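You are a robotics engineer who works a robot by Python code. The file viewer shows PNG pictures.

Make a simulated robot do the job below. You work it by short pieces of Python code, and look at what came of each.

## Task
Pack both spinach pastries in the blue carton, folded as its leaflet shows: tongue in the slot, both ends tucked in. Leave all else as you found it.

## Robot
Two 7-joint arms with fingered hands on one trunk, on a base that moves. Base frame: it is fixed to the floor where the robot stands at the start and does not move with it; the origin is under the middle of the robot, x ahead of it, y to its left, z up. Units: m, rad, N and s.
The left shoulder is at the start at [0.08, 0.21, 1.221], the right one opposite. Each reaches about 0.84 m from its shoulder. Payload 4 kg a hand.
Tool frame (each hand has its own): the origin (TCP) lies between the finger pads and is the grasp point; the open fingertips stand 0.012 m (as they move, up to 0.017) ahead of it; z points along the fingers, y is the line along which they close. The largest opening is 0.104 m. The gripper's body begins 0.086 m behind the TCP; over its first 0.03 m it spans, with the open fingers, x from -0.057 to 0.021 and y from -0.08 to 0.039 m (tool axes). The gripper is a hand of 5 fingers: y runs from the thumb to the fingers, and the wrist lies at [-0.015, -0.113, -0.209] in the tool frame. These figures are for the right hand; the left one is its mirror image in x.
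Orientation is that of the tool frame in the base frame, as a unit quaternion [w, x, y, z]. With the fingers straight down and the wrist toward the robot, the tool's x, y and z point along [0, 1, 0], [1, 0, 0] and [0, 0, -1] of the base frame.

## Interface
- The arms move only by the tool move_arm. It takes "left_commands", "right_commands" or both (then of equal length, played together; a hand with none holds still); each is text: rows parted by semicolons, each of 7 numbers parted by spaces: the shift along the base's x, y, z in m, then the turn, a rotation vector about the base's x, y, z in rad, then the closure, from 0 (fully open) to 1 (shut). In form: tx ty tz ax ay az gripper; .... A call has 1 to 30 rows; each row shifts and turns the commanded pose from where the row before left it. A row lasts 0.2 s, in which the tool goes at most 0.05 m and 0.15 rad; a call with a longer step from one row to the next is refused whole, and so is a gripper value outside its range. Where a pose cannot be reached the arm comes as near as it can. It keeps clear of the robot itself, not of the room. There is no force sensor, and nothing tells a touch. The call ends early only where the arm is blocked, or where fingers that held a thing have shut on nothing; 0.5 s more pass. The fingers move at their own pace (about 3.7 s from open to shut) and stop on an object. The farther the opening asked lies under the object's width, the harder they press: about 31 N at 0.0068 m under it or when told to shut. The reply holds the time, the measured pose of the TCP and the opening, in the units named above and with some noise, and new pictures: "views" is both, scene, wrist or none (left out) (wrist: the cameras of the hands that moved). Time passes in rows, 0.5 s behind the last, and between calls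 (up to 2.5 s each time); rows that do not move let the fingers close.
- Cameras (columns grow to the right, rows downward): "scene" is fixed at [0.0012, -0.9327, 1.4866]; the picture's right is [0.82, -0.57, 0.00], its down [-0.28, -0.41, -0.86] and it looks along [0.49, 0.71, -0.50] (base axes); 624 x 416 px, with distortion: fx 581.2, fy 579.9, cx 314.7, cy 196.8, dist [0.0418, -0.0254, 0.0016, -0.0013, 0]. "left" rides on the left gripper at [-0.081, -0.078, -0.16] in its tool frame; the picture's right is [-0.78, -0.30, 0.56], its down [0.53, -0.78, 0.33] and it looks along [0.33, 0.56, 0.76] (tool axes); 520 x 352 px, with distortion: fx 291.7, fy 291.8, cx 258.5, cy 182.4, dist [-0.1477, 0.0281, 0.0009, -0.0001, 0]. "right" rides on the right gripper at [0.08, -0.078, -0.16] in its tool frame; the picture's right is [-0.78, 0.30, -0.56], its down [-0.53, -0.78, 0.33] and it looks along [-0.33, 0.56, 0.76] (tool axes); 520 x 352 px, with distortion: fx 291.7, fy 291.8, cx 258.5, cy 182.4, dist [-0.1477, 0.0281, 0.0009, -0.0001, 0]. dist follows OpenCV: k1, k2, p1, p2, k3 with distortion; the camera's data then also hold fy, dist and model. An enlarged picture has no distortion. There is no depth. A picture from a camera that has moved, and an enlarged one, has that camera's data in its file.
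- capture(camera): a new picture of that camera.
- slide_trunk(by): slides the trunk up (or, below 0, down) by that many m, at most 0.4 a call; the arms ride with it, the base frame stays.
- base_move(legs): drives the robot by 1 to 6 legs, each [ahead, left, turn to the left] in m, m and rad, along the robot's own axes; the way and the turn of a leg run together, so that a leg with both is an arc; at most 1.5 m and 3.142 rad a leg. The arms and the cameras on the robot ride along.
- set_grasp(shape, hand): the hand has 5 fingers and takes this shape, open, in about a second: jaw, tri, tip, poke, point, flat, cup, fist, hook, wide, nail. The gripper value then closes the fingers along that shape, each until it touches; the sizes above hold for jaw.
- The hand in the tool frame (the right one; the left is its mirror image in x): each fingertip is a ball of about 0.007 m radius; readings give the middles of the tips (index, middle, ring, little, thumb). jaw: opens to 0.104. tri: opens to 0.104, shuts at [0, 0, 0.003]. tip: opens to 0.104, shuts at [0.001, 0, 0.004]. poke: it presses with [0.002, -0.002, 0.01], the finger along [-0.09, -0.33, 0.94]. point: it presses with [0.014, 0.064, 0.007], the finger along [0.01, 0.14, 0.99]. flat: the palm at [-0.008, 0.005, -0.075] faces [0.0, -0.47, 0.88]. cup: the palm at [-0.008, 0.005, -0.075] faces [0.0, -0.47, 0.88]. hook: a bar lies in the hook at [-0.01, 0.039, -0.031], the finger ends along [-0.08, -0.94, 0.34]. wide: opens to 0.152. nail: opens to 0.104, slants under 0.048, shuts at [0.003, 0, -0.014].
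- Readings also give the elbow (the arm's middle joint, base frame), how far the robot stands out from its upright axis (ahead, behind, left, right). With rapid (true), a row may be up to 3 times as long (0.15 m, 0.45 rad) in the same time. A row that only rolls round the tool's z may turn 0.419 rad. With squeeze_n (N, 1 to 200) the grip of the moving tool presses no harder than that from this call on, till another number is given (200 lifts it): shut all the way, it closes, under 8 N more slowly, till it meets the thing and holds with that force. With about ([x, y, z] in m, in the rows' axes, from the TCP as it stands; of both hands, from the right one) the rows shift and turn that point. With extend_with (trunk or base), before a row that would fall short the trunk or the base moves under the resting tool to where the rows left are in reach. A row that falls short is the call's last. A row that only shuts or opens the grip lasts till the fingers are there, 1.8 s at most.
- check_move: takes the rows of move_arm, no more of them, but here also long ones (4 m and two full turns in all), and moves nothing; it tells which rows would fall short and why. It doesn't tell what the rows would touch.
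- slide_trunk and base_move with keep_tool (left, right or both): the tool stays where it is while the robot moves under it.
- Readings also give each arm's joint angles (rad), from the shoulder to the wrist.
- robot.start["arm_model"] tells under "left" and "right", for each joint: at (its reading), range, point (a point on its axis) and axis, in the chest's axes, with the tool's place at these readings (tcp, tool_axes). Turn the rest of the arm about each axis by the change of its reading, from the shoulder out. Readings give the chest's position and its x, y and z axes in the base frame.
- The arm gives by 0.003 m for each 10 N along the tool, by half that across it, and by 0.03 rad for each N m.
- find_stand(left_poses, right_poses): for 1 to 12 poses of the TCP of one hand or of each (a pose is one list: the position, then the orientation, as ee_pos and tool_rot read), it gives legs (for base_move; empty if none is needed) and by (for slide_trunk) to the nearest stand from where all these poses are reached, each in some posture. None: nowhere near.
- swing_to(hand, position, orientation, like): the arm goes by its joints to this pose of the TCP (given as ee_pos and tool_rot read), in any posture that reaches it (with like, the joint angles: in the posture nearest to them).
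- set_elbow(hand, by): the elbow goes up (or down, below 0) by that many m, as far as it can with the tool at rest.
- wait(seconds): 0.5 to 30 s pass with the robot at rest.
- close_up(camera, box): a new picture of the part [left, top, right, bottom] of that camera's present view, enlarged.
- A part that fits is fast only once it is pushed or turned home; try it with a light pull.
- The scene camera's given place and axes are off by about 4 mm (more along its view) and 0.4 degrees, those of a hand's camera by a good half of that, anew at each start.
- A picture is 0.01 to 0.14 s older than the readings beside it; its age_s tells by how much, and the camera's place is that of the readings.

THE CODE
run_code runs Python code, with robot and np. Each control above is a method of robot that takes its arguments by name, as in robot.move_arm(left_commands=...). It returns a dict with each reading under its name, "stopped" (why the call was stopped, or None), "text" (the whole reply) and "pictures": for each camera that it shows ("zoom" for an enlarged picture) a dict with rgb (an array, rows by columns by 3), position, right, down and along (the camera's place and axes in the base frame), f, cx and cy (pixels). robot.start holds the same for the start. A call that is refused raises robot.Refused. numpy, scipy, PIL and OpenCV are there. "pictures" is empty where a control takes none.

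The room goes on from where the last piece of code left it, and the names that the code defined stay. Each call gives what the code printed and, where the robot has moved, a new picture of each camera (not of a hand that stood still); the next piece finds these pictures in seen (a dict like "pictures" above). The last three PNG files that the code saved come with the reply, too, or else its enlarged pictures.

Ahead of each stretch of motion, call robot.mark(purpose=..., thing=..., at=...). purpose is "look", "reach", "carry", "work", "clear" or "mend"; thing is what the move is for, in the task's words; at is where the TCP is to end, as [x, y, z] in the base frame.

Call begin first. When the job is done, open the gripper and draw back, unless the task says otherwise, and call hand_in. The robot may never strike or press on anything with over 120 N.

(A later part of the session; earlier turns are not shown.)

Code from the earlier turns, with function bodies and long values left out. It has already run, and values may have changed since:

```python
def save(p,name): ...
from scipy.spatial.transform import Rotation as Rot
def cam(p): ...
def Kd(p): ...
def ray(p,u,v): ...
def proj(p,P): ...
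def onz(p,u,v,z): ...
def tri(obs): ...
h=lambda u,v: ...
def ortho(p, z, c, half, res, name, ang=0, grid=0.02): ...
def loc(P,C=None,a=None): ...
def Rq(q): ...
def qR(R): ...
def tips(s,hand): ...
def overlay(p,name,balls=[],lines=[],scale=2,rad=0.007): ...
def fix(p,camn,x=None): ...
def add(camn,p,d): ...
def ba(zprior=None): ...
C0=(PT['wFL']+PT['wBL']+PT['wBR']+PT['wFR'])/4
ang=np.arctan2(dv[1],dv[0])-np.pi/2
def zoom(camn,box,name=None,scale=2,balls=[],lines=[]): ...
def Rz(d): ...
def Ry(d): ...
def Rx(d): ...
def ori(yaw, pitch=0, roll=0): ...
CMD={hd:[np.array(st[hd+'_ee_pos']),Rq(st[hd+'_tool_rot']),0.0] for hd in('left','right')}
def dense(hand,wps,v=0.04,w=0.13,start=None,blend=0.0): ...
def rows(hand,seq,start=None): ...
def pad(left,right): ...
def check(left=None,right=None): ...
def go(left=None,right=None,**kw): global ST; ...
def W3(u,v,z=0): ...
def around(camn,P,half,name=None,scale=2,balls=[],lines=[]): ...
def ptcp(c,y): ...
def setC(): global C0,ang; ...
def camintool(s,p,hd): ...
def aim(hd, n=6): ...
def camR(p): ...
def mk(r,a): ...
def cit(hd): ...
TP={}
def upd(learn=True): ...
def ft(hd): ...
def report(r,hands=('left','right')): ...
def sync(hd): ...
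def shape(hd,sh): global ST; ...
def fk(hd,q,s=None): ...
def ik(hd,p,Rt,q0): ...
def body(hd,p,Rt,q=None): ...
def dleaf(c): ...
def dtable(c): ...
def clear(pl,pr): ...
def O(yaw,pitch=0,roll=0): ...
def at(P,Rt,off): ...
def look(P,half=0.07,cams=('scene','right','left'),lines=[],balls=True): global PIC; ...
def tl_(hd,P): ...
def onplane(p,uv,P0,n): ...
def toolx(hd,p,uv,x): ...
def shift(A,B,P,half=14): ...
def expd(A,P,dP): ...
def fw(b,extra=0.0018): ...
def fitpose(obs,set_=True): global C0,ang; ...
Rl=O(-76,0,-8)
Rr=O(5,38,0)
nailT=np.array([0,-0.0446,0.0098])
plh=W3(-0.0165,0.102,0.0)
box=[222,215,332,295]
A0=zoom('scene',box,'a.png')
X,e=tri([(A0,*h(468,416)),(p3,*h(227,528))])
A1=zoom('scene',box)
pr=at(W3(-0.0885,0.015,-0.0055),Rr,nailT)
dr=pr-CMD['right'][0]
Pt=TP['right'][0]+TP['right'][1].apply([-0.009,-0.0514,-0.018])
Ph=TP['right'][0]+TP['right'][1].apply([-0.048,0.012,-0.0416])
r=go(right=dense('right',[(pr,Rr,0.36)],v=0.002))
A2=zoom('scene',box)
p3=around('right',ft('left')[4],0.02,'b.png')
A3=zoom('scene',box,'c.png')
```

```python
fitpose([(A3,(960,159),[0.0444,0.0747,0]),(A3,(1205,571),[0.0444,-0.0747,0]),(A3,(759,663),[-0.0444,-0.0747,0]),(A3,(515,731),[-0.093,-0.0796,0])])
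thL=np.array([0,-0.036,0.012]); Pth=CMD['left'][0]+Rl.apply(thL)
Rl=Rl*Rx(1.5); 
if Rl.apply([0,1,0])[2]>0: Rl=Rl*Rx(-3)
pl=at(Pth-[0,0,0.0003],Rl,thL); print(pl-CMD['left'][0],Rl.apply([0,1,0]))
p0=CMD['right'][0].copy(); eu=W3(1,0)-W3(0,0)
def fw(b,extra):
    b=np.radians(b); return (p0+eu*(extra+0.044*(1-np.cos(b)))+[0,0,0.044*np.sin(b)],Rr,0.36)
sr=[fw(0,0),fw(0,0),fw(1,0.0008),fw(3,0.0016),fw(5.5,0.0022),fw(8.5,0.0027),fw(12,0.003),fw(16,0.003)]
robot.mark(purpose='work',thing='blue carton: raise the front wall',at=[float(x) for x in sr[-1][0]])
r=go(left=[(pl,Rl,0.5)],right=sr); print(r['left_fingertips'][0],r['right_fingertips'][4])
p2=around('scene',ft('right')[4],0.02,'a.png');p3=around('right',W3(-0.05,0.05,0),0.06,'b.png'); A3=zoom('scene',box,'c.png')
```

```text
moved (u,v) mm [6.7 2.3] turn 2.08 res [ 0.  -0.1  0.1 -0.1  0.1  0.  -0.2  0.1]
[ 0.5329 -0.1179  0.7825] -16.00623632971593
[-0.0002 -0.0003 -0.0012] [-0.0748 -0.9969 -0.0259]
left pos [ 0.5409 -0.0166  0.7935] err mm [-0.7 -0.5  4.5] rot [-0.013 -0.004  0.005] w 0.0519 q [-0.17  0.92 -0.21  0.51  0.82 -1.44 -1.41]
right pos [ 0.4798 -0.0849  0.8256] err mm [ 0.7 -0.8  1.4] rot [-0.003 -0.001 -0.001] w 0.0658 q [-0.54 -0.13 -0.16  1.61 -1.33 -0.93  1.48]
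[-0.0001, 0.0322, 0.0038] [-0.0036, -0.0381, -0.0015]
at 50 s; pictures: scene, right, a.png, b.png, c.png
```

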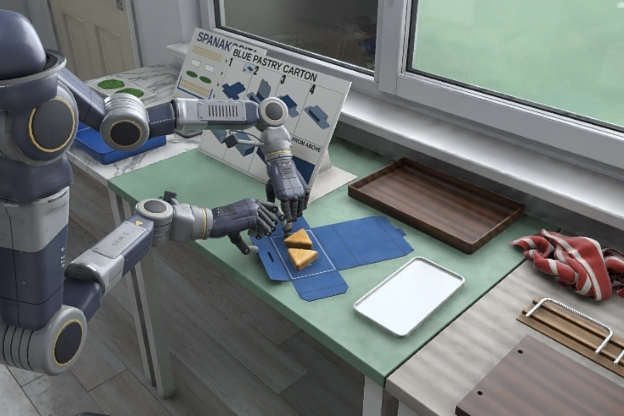

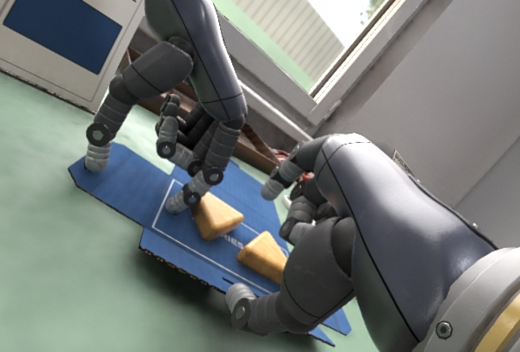

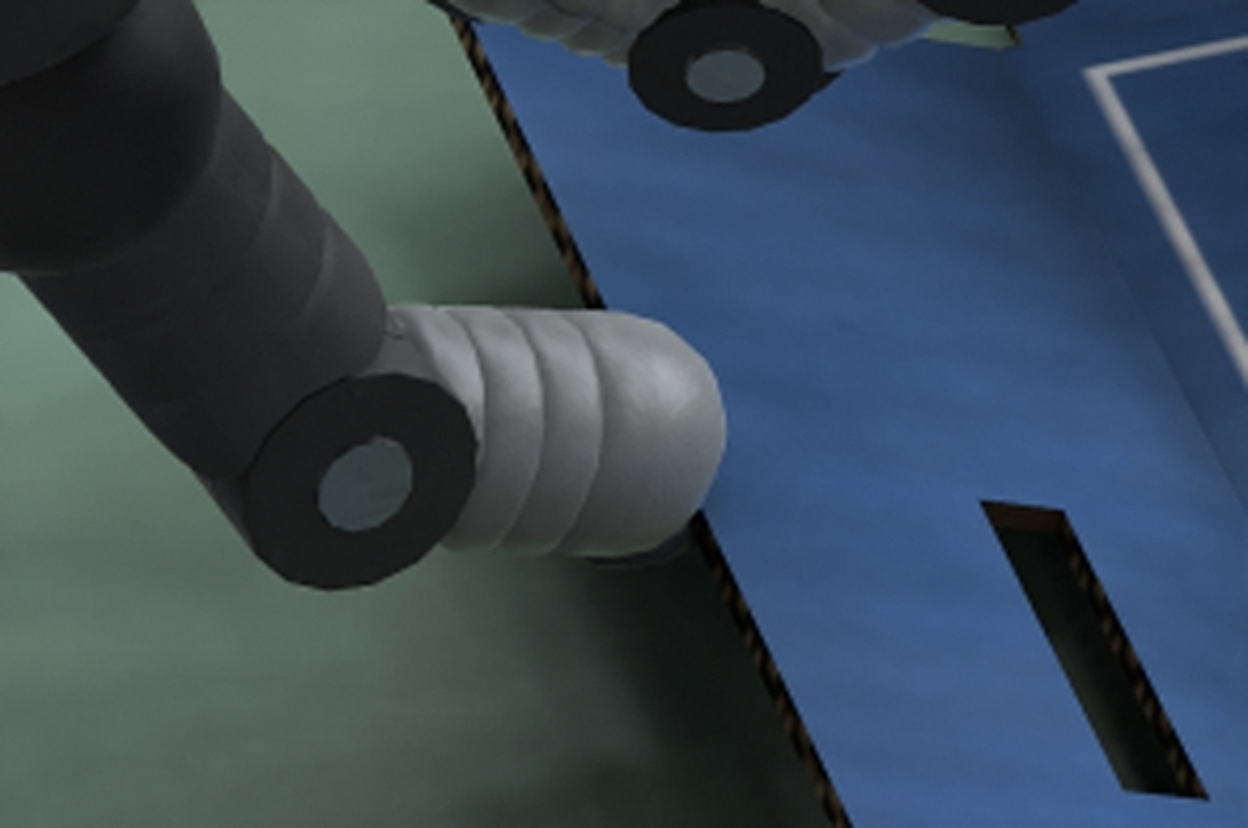

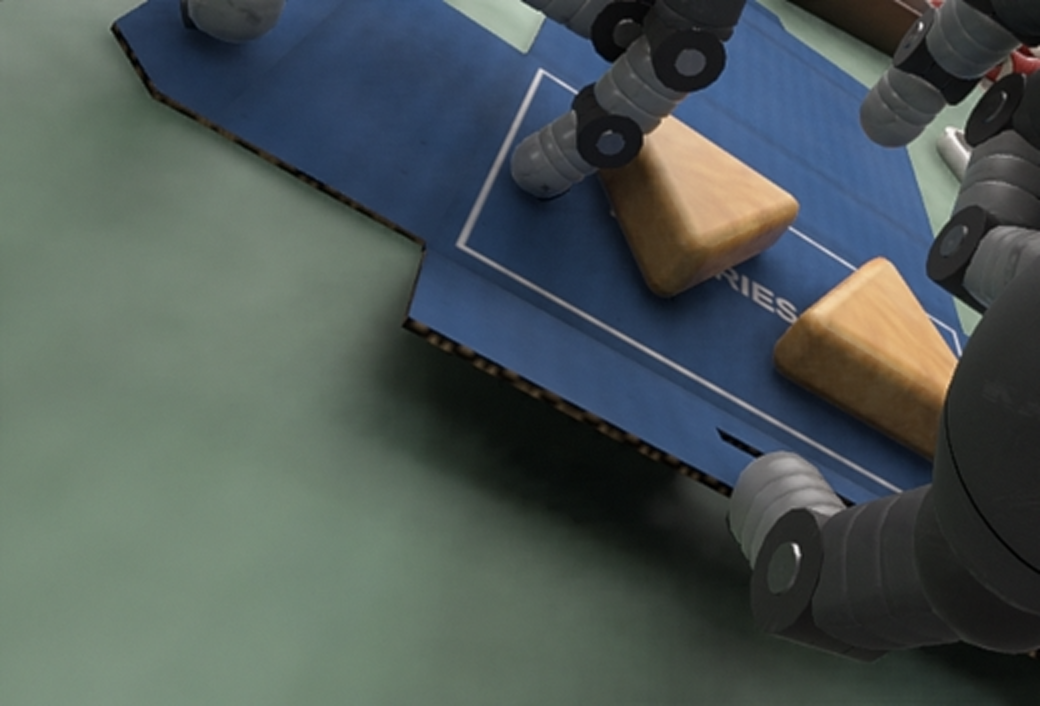

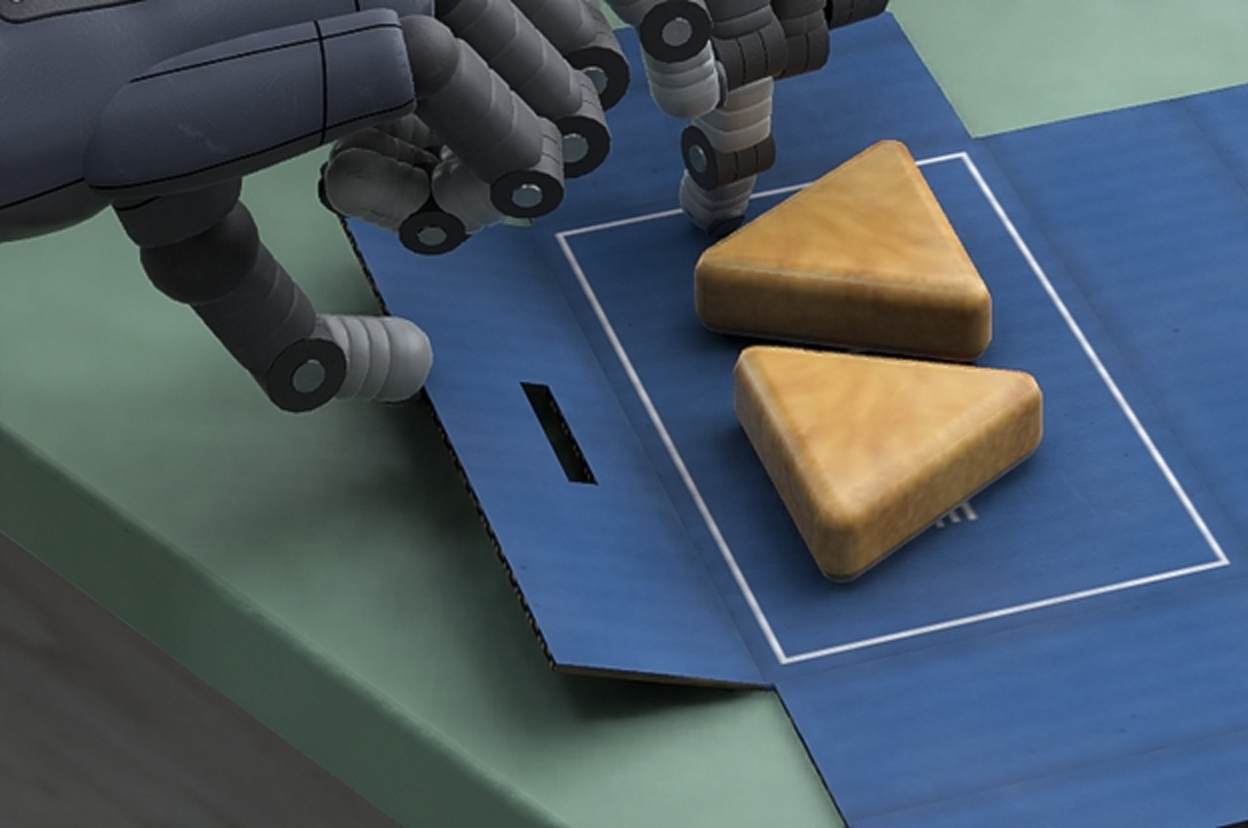

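```python
fitpose([(A3,(965,155),[0.0444,0.0747,0]),(A3,(1226,563),[0.0444,-0.0747,0]),(A3,(785,661),[-0.0444,-0.0747,0]),(A3,(559,235),[-0.0444,0.0747,0])])
# carton model: hinge angles in degrees
AN=dict(front=15,back=0,lid=0,flap=0,tongue=0,endL=0,tuckL=0,endR=0,tuckR=0)
DM=dict(hu=0.0497,hv=0.0797,front=0.0433,back=0.0447,lid=0.1022,flap=0.0260,tongue=0.0112,end=0.0425,tuck=0.0238,hz=-0.001)
def chain(A):
    p=np.array([DM['hu'],DM['hz']]); out=[p]; a=0
    for k in('back','lid','flap','tongue'):
        a+=np.radians(A[k]); p=p+DM[k]*np.array([np.cos(a),np.sin(a)]); out.append(p)
    return np.array(out)
def panels(A=None):
    A={**AN,**(A or {})}; hv=DM['hv']; hu=DM['hu']; hz=DM['hz']; Pn={}
    c=chain(A); ws=[(hv,hv),(hv,hv),(hv,0.0678),(0.0158,0.012)]
    for i,k in enumerate(('back','lid','flap','tongue')):
        Pn[k]=[[c[i,0],ws[i][0],c[i,1]],[c[i+1,0],ws[i][1],c[i+1,1]],[c[i+1,0],-ws[i][1],c[i+1,1]],[c[i,0],-ws[i][0],c[i,1]]]
    b=np.radians(A['front']); f=lambda r,v:[-hu-r*np.cos(b),v,hz+r*np.sin(b)]
    Pn['front']=[f(0,hv),f(DM['front'],hv),f(DM['front'],-hv),f(0,-hv)]; Pn['slot']=[f(.0152,.0173),f(.0213,.0173),f(.0213,-.0173),f(.0152,-.0173)]
    for s,k in((1,'L'),(-1,'R')):
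        a=np.radians(A['end'+k]); t=a+np.radians(A['tuck'+k]); e=np.array([hv,hz])+DM['end']*np.array([np.cos(a),np.sin(a)]); g=lambda r,u:[u,s*(e[0]+r*np.cos(t)),e[1]+r*np.sin(t)]
        Pn['end'+k]=[[-.0485,s*hv,hz],g(0,-.0485),g(0,.0485),[.0485,s*hv,hz]]
        Pn['tuck'+k]=[g(0,-.0485),g(.0102,-.0485),g(DM['tuck'],-.0363),g(DM['tuck'],.0363),g(.0102,.0485),g(0,.0485)]
    return {k:np.array(v) for k,v in Pn.items()}
def Wv(P): return C0+Rot.from_euler('z',ang).apply(P)
def wire(A=None): return [Wv(np.vstack([v,v[:1]])) for v in panels(A).values()]
overlay(A3,'a.png',lines=wire())
print(loc(ft('right')),loc(ft('left')))
p0=CMD['right'][0].copy(); eu=W3(1,0)-W3(0,0); ez=np.array([0,0,1.])
def fw(b,dr_):
    e=lambda b,r:r*(-np.cos(np.radians(b))*eu+np.sin(np.radians(b))*ez)
    return (p0+e(b,0.0433-dr_)-e(16,0.0433),Rr,0.36)
sr=[fw(b,d) for b,d in[(21,.0004),(27,.0008),(34,.0011),(42,.0014),(51,.0016),(61,.0017),(71,.0018),(81,.002),(91,.0023),(100,.003),(108,.004),(114,.005)]]
for i in(4,8,11): clear(CMD['left'],sr[i]); print(loc(sr[i][0]+Rr.apply([[0.001,0.04,0],[0.004,0.052,-0.04]])))
print('left PIP',loc(CMD['left'][0]+Rl.apply([[-0.004,0.046,-0.036],[-0.005,0.025,-0.085]])))
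check(right=sr)
```

```text
moved (u,v) mm [2.9 0. ] turn 1.3 res [-0.2 -0.  -0.  -0.  -0.1  0.1  0.3  0. ]
[ 0.5357 -0.1186  0.7825] -14.710800528794254
[[-0.0312  0.02    0.0676]
 [-0.0946  0.0084  0.0779]
 [-0.1018 -0.0078  0.0826]
 [-0.1064 -0.0195  0.0877]
 [-0.0934  0.0139  0.0209]] [[-0.0155  0.0683  0.0069]
 [-0.0061  0.107   0.0554]
 [ 0.0092  0.1131  0.0626]
 [ 0.0218  0.1153  0.0666]
 [-0.0276  0.1328  0.0084]]
left q [-0.18  0.94 -0.21  0.46  0.81 -1.42 -1.43] e 0.000 leaf 0.076 table 0.068
right q [-0.51 -0.09 -0.14  1.64 -1.26 -0.9   1.38] e 0.000 leaf 0.247 table 0.089
 between 0.068 14 0
[[-0.0166  0.0209  0.0869]
 [-0.0318  0.0235  0.1258]]
left q [-0.18  0.94 -0.21  0.46  0.81 -1.42 -1.43] e 0.000 leaf 0.076 table 0.068
right q [-0.48 -0.03 -0.1   1.62 -1.21 -0.85  1.31] e 0.000 leaf 0.234 table 0.098
 between 0.060 14 0
[[ 0.0104  0.0209  0.0955]
 [-0.0048  0.0235  0.1344]]
left q [-0.18  0.94 -0.21  0.46  0.81 -1.42 -1.43] e 0.000 leaf 0.076 table 0.068
right q [-0.46  0.   -0.09  1.57 -1.21 -0.81  1.31] e 0.000 leaf 0.223 table 0.092
 between 0.053 8 8
[[0.0253 0.0209 0.0895]
 [0.01   0.0235 0.1284]]
left PIP [[-0.0108  0.0547  0.0416]
 [-0.0086  0.0751  0.0908]]
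12 rows: every row is in reach
right fingertips at the last pose, as now bent (base frame): [[0.565, -0.106, 0.872], [0.501, -0.1, 0.882], [0.49, -0.114, 0.887], [0.483, -0.124, 0.891], [0.504, -0.094, 0.826]]
at 50 s; pictures: scene, a.png
```

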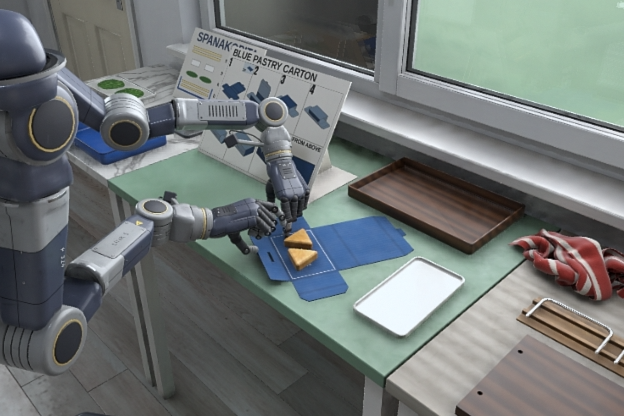

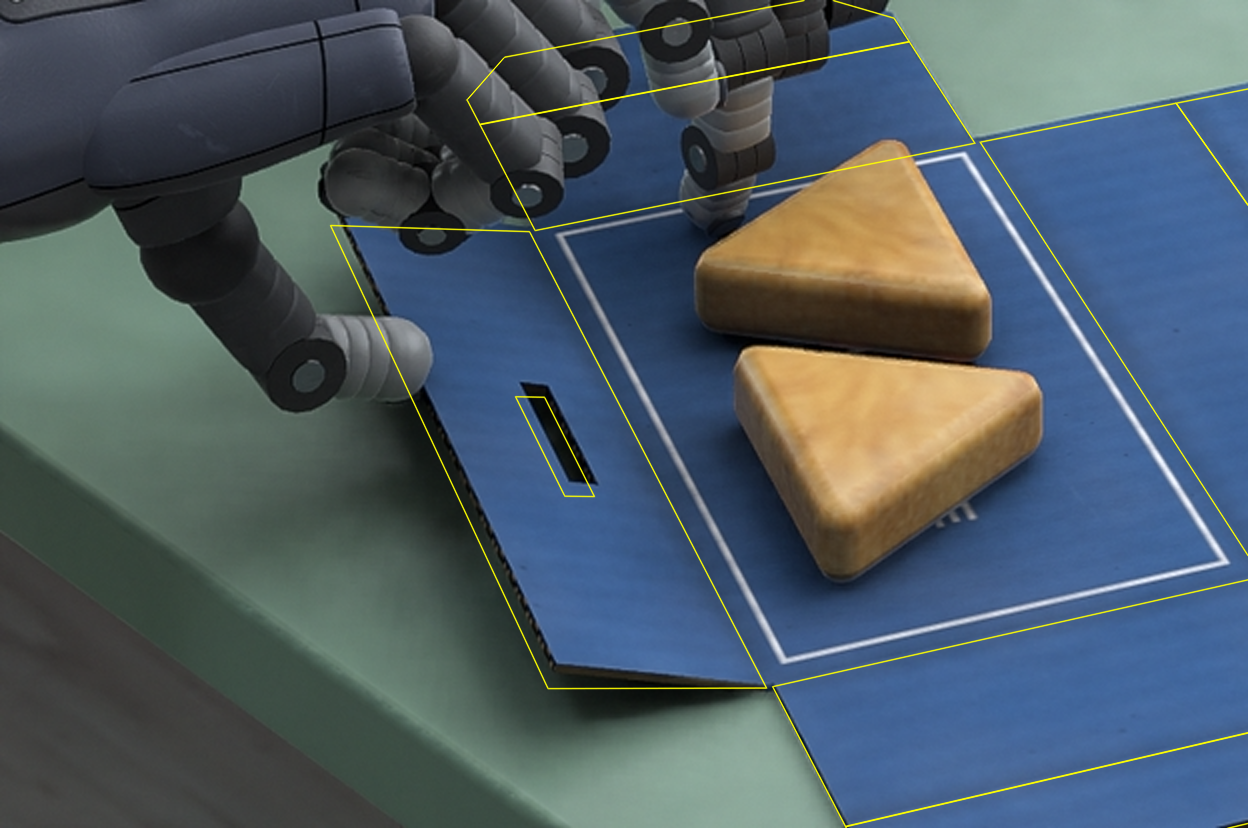

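```python
def fw(b,dr_):
    e=lambda b,r:r*(-np.cos(np.radians(b))*eu+np.sin(np.radians(b))*ez)
    return (p0+e(b,0.0433-dr_)-e(20,0.0433),Rr,0.36)
sr=[fw(b,d) for b,d in[(24,.0003),(29,.0006),(35,.0009),(42,.0012),(51,.0014),(61,.0015),(71,.0015),(81,.0015),(91,.0016),(100,.002)]]
robot.mark(purpose='work',thing='blue carton: raise the front wall',at=[float(x) for x in sr[-1][0]])
r=go(right=sr); print(r['left_fingertips'][0],r['right_fingertips'][4])
AN['front']=100
p2=around('scene',ft('right')[4],0.025,'a.png');p3=around('left',W3(-0.04,0.03,0.03),0.06,'b.png'); A3=zoom('scene',[232,205,352,295],'c.png',lines=wire())
```

```text
right pos [ 0.5243 -0.0967  0.8523] err mm [-1.2 -0.4  2.1] rot [-0.003  0.001 -0.002] w 0.0658 q [-0.48 -0.03 -0.1   1.61 -1.21 -0.85  1.31]
[-0.0001, 0.0322, 0.0038] [-0.0034, -0.0386, -0.0022]
at 52 s; pictures: scene, right, a.png, b.png, c.png
```

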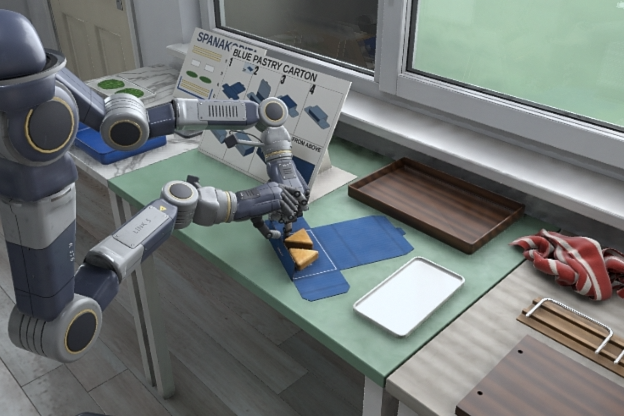

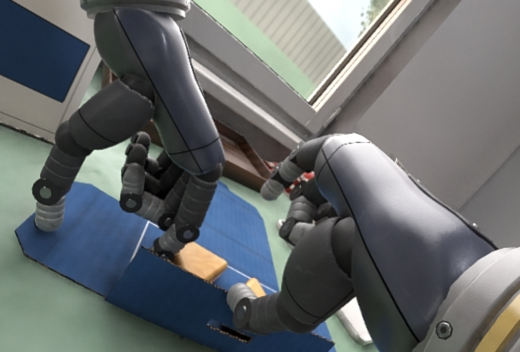

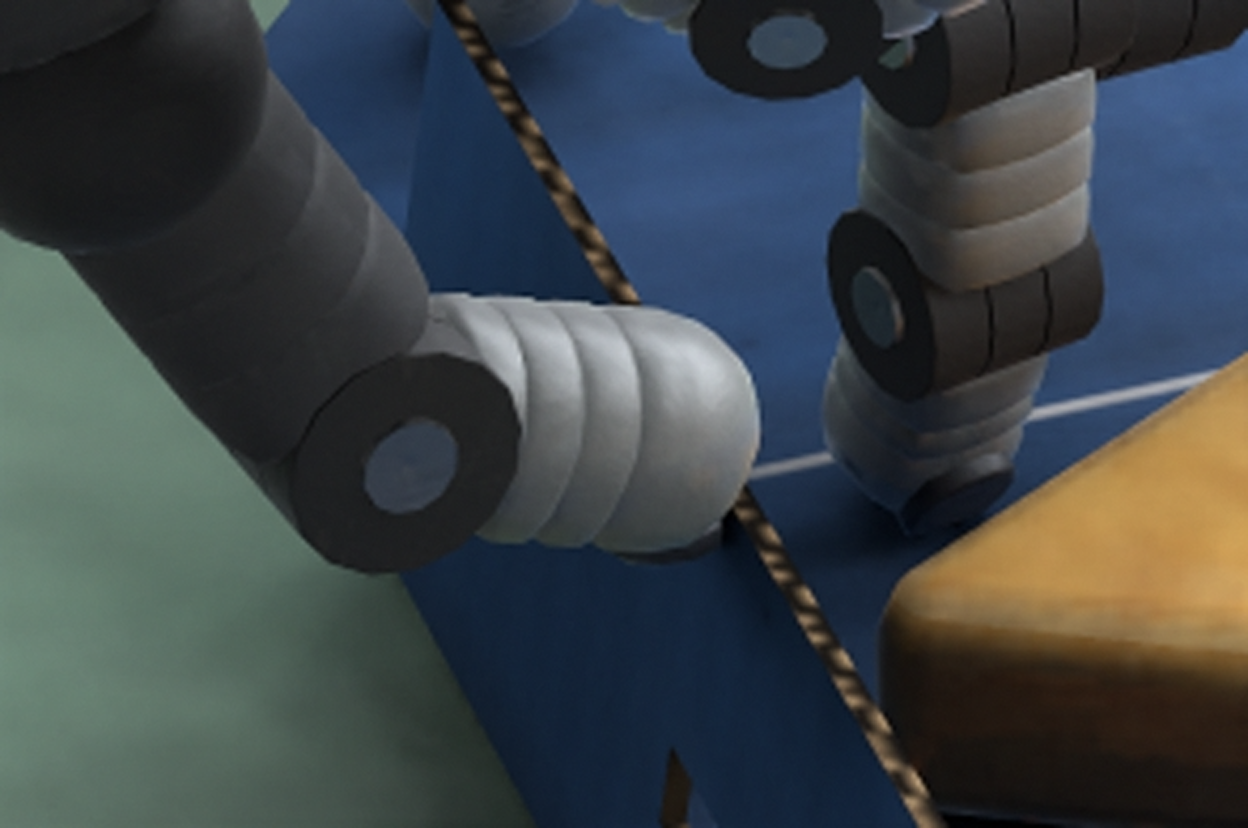

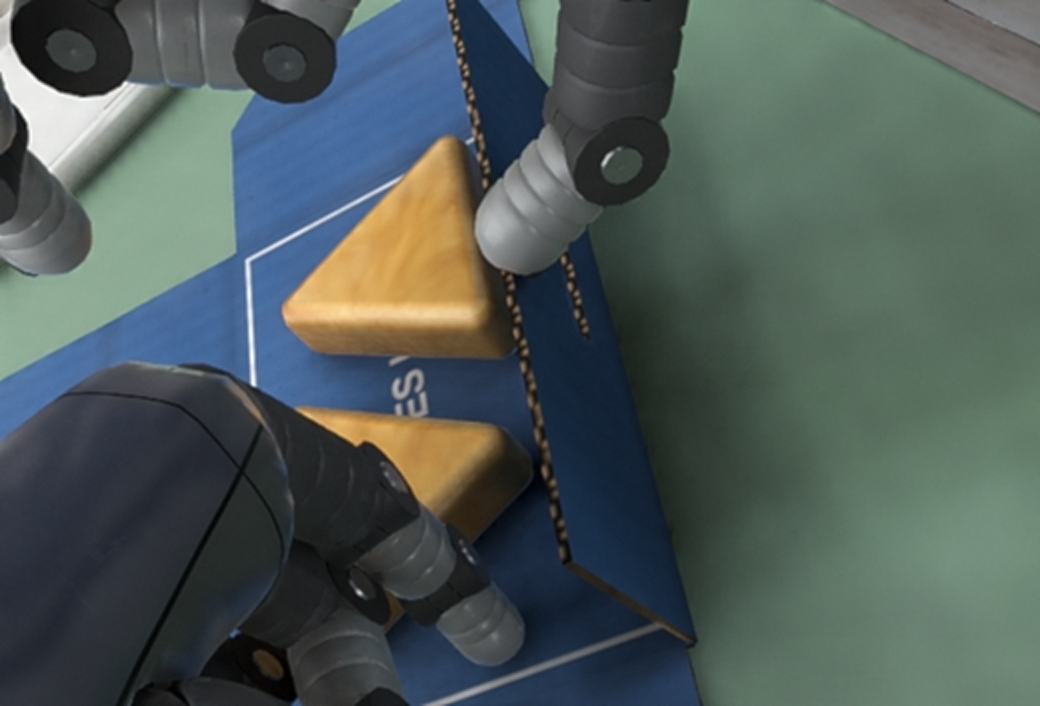

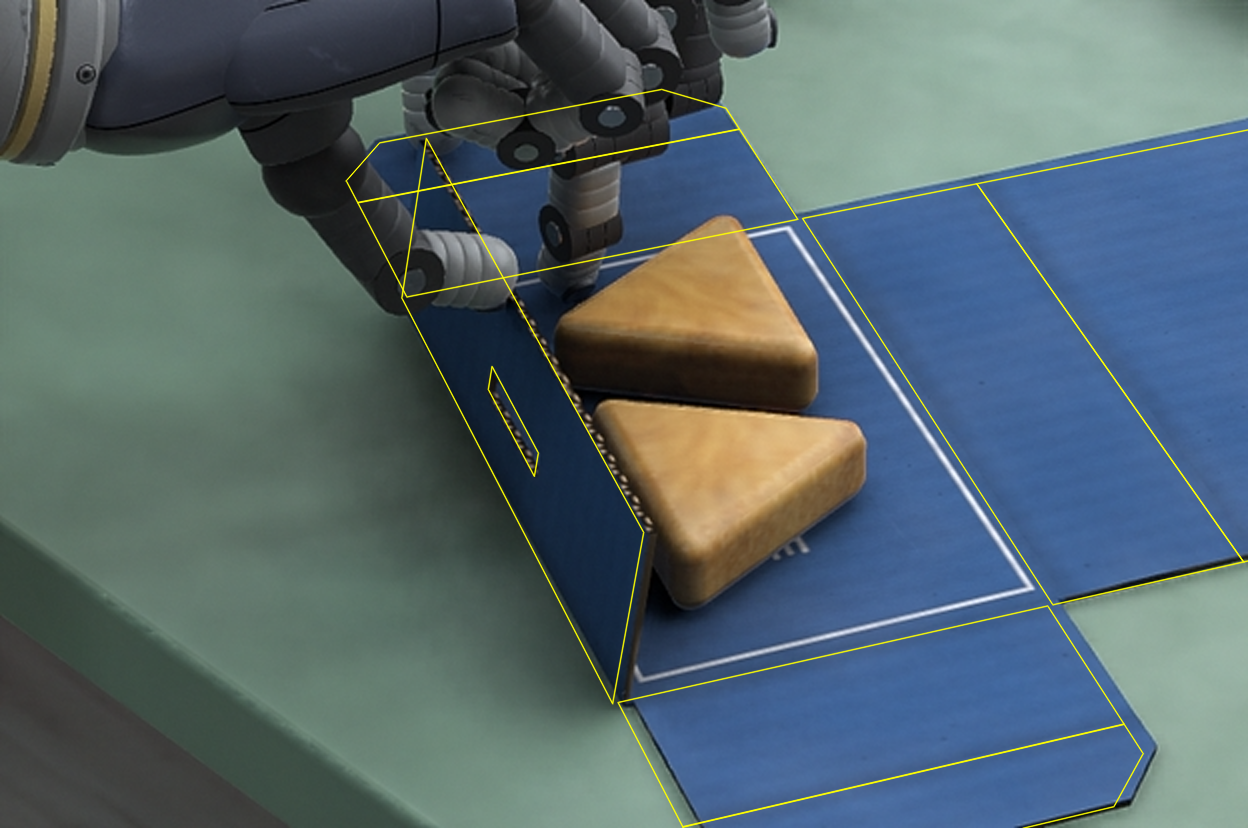

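```python
fitpose([(A3,(788,228),[0.0444,0.0747,0]),(A3,(1032,588),[0.0444,-0.0747,0]),(A3,(641,680),[-0.0444,-0.0747,0])])
sr=[fw(107,.0025),fw(114,.003)]
r=go(right=sr); AN['front']=114
A3=zoom('scene',[252,215,352,290],'a.png',lines=wire())
sr=[fw(105,.003),fw(92,.003),fw(78,.003),fw(64,.003)]
robot.mark(purpose='clear',thing='blue carton: front wall',at=[float(x) for x in sr[-1][0]])
r=go(right=sr); AN['front']=90
A4=zoom('scene',[252,215,352,290],'b.png',lines=wire())
```

```text
moved (u,v) mm [ 1.4 -0.1] turn 0.93 res [ 0.   0.  -0.2  0.   0.2 -0.1]
[ 0.537  -0.1191  0.7825] -13.780088468147015
right pos [ 0.5363 -0.1     0.8476] err mm [ 1.9 -1.4  1.3] rot [-0.004  0.003 -0.003] w 0.0654 q [-0.46 -0.   -0.09  1.58 -1.2  -0.82  1.31]
right pos [ 0.5024 -0.0897  0.8471] err mm [0.9 0.3 1.5] rot [-0.004  0.002 -0.   ] w 0.0654 q [-0.5  -0.08 -0.14  1.64 -1.25 -0.9   1.36]
at 55 s; pictures: scene, right, a.png, b.png
```

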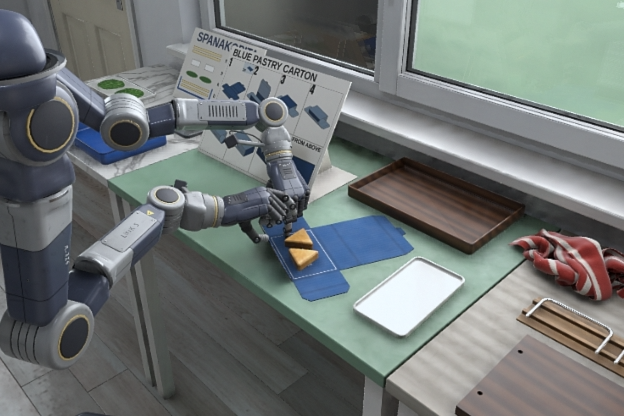

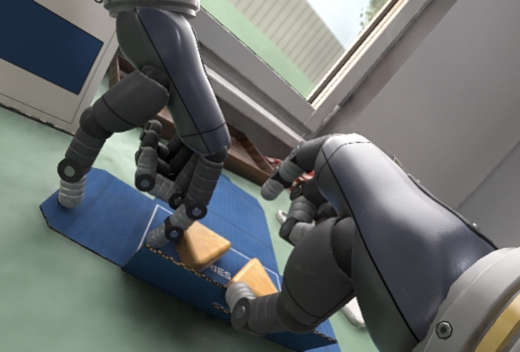

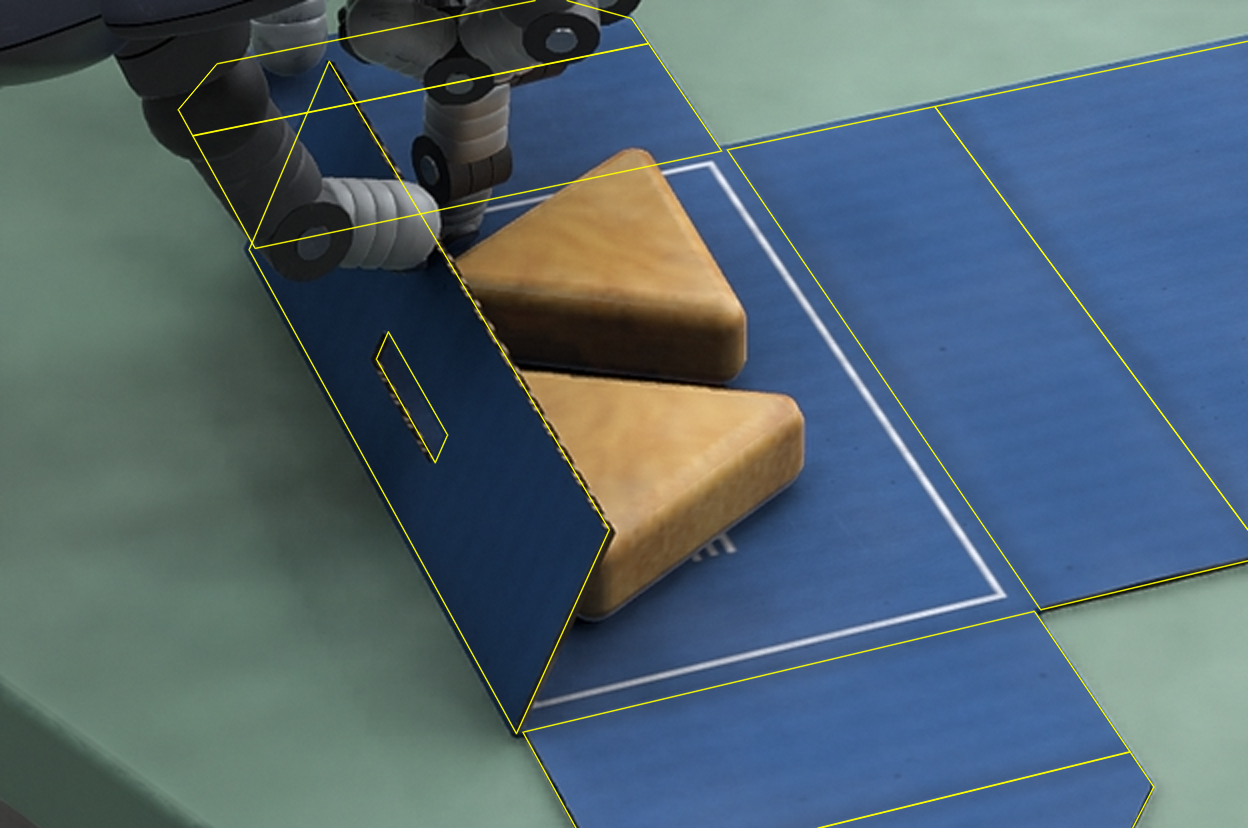

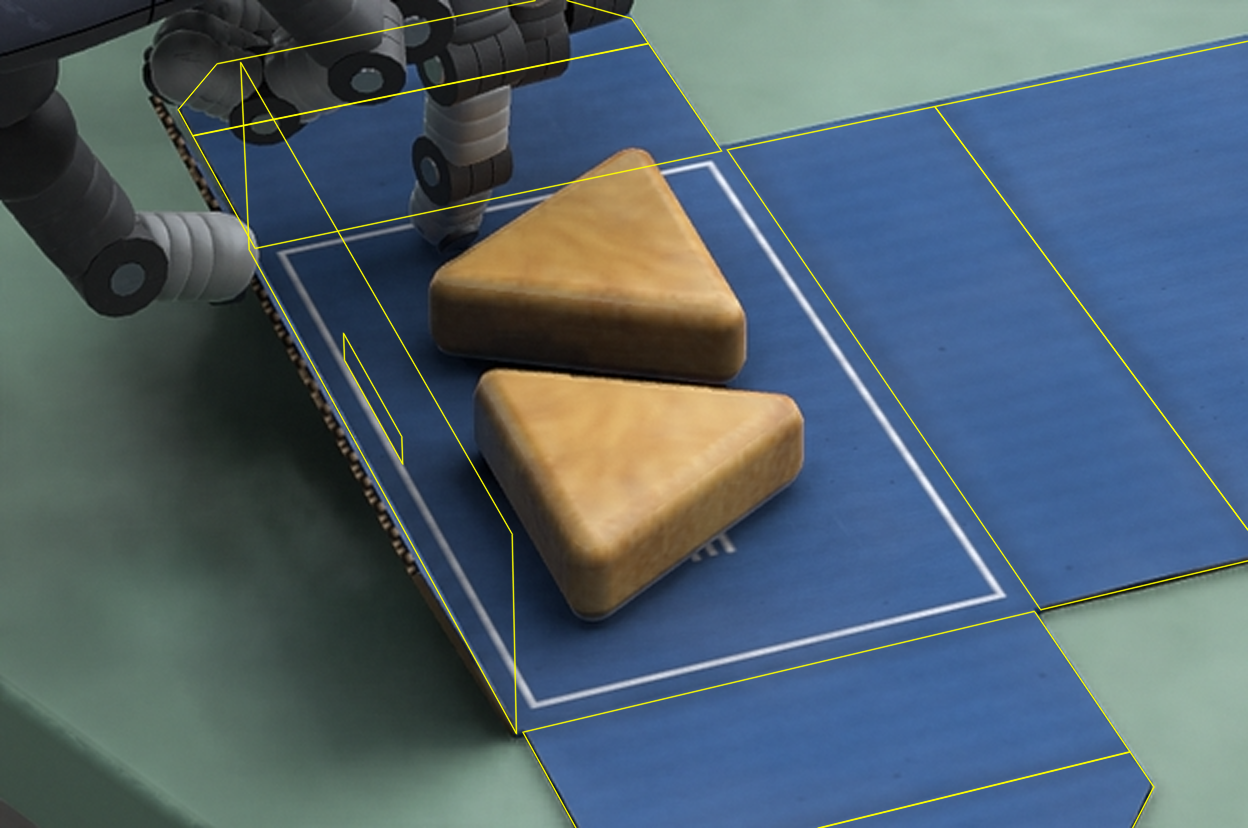

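```python
p2=around('scene',ft('right')[4],0.02,'a.png')
sr=[fw(61,.0012),fw(57,.0002)]
robot.mark(purpose='clear',thing='blue carton: front wall',at=[float(x) for x in sr[-1][0]])
r=go(right=sr); AN['front']=65
p2=around('scene',ft('right')[4],0.02,'b.png')
A4=zoom('scene',[242,215,342,290],'c.png',lines=wire())
```

```text
right pos [ 0.4962 -0.0893  0.8453] err mm [ 0.4 -0.8 -0.3] rot [-0.003 -0.001  0.   ] w 0.0656 q [-0.51 -0.09 -0.14  1.65 -1.26 -0.91  1.38]
at 56 s; pictures: scene, right, a.png, b.png, c.png
```

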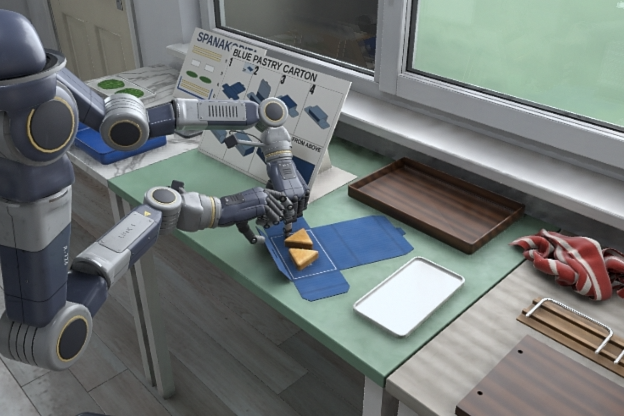

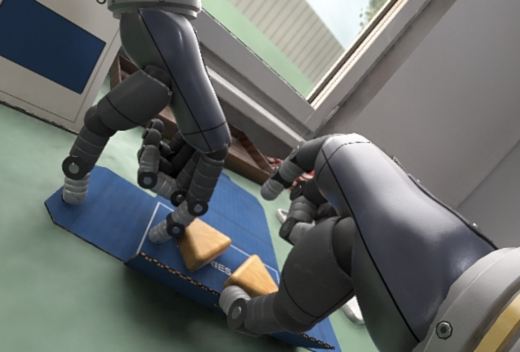

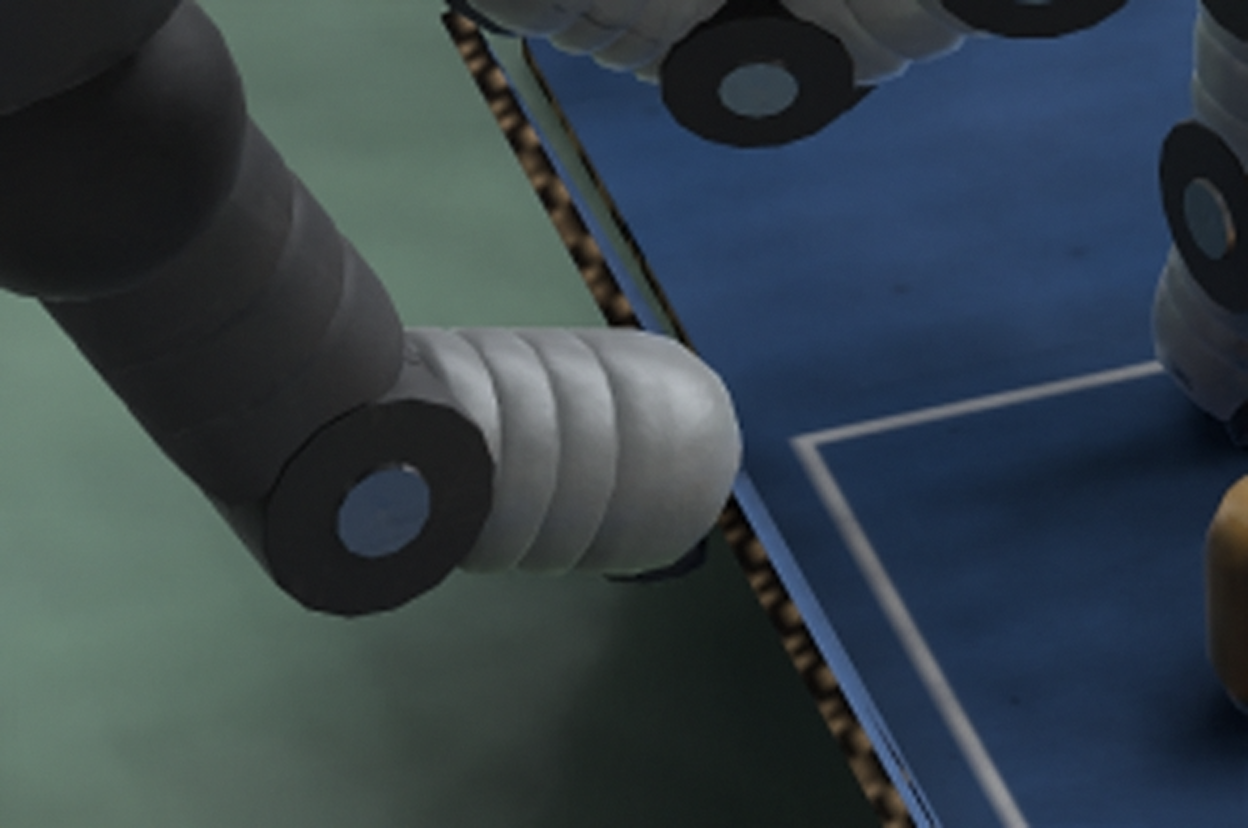

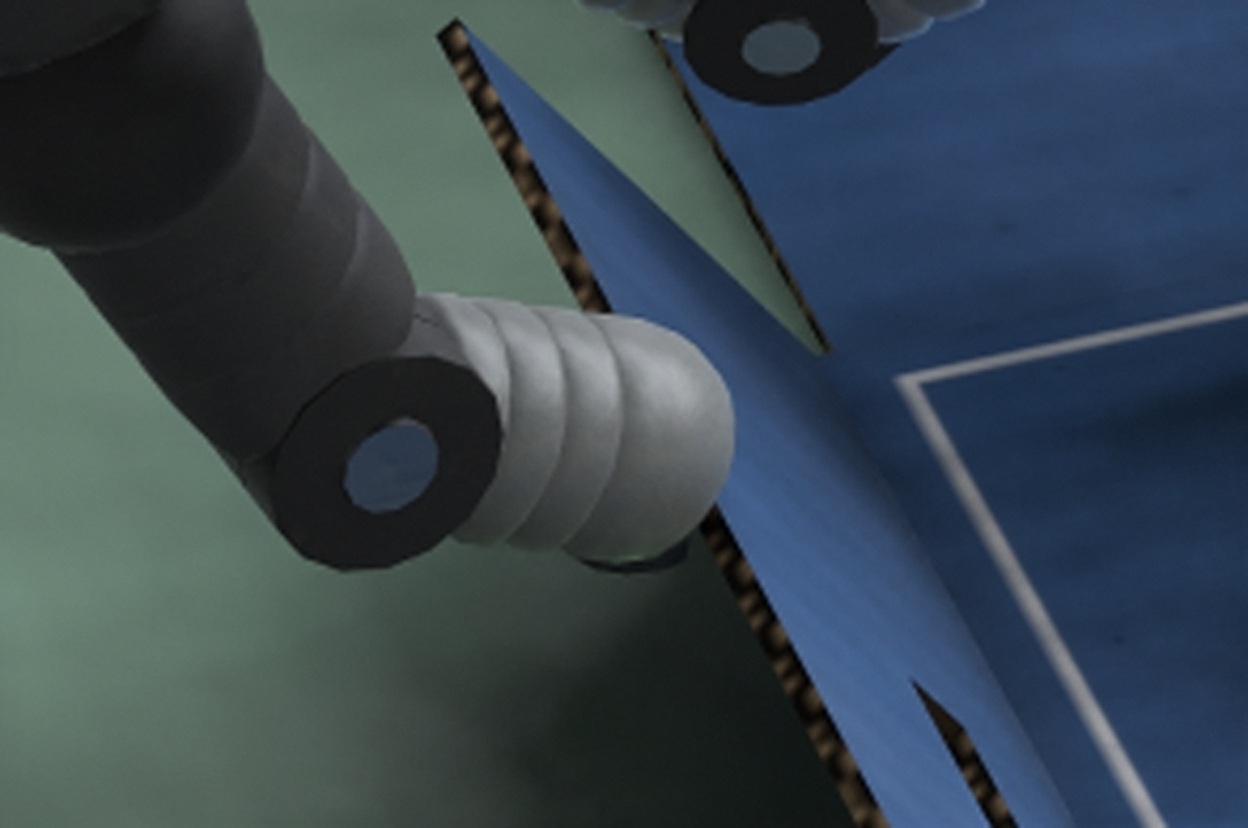

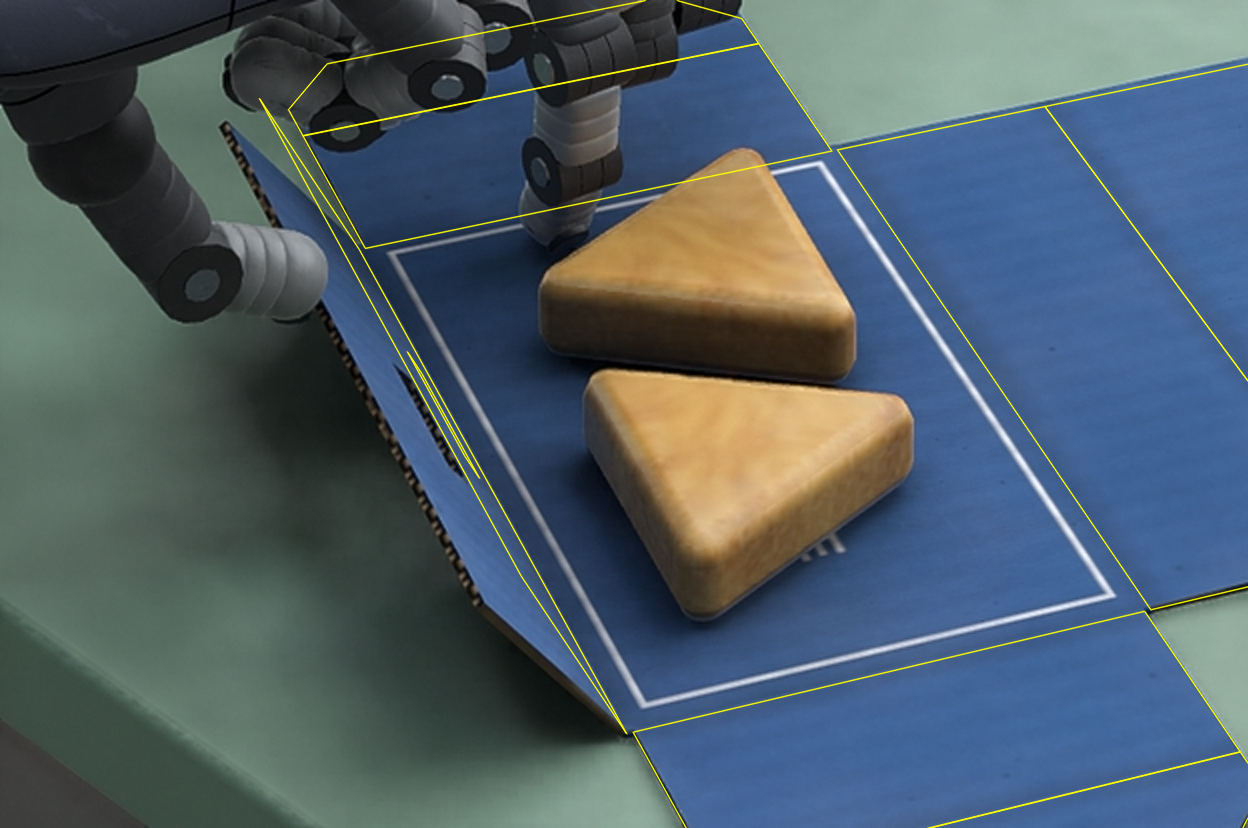

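```python
sr=[fw(56,-.002),fw(54,-.005),fw(51,-.009)]
robot.mark(purpose='clear',thing='blue carton: front wall',at=[float(x) for x in sr[-1][0]])
r=go(right=sr); print(r['right_fingertips'])
A4=zoom('scene',[242,215,342,290],'c.png',lines=wire())
```

```text
right pos [ 0.489  -0.0862  0.8499] err mm [ 2.3 -0.1 -0.2] rot [-0.002 -0.001  0.001] w 0.0658 q [-0.52 -0.11 -0.16  1.68 -1.27 -0.94  1.38]
[[0.0006, 0.0398, 0.0001], [-0.0092, -0.004, -0.0472], [-0.0252, -0.0072, -0.0556], [-0.0368, -0.0079, -0.0626], [-0.0007, -0.0411, -0.0012]]
at 57 s; pictures: scene, right, c.png
```

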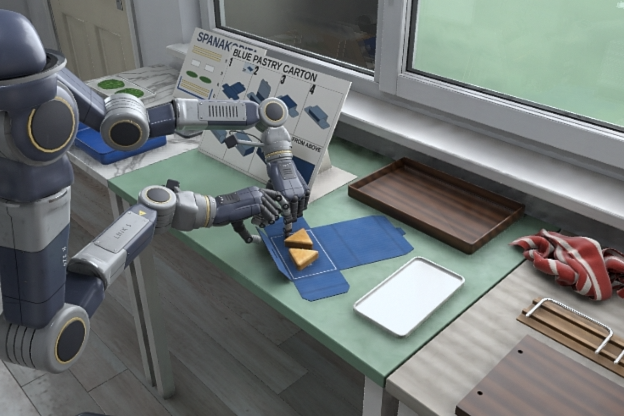

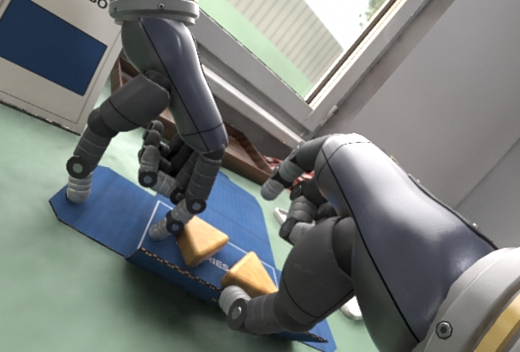

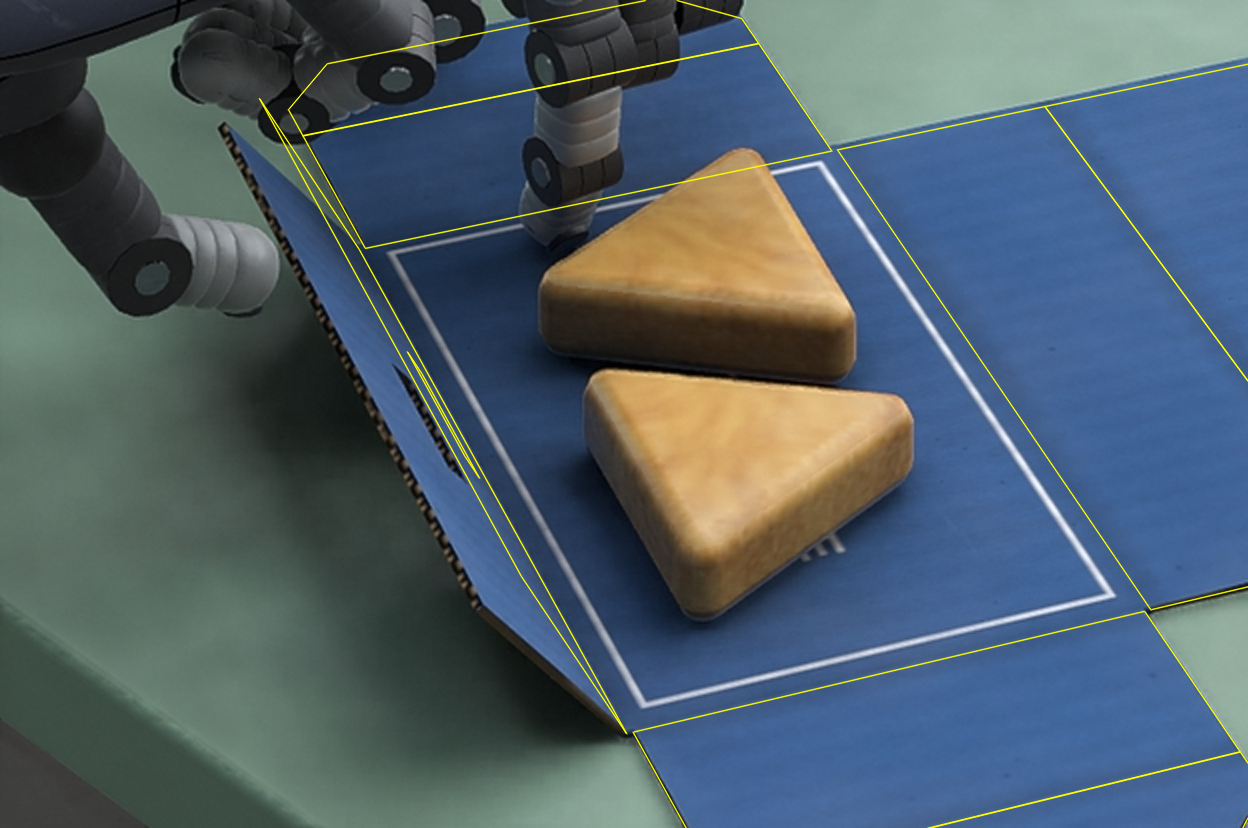

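```python
thR=np.array([-0.0003,-0.041,-0.001])
def fwp(b,r=0.035,off=0.008):
    b=np.radians(b); return (at(W3(-0.0497-r*np.cos(b)-off*np.sin(b),0.012,-0.001+r*np.sin(b)-off*np.cos(b)),Rr,thR),Rr,0.36)
print(loc(ft('right')[4]))
sr=dense('right',[(at(W3(-0.092,0.012,0.036),Rr,thR),Rr,0.36),(at(W3(-0.089,0.012,0.024),Rr,thR),Rr,0.36)],v=0.008)+[fwp(b) for b in(52,61,70,79,87,93,96)]
robot.mark(purpose='work',thing='blue carton: front wall upright',at=[float(x) for x in sr[-1][0]])
r=go(right=sr); AN['front']=96
A4=zoom('scene',[242,215,342,290],'a.png',lines=wire())
sr=dense('right',[(sr[-1][0]-eu*0.016,Rr,0.36)],v=0.006)
robot.mark(purpose='clear',thing='blue carton: front wall',at=[float(x) for x in sr[-1][0]])
r=go(right=sr); AN['front']=90
A4=zoom('scene',[242,215,342,290],'b.png',lines=wire())
```

```text
[-0.0875  0.0193  0.043 ]
right pos [ 0.5218 -0.1024  0.8412] err mm [ 2.2 -0.6 -0.3] rot [-0.002  0.003 -0.003] w 0.0663 q [-0.47 -0.05 -0.1   1.6  -1.24 -0.82  1.35]
right pos [ 0.5064 -0.0971  0.843 ] err mm [2.3 0.6 1.4] rot [-0.004  0.    -0.   ] w 0.0655 q [-0.49 -0.09 -0.12  1.63 -1.26 -0.86  1.37]
at 61 s; pictures: scene, right, a.png, b.png
```

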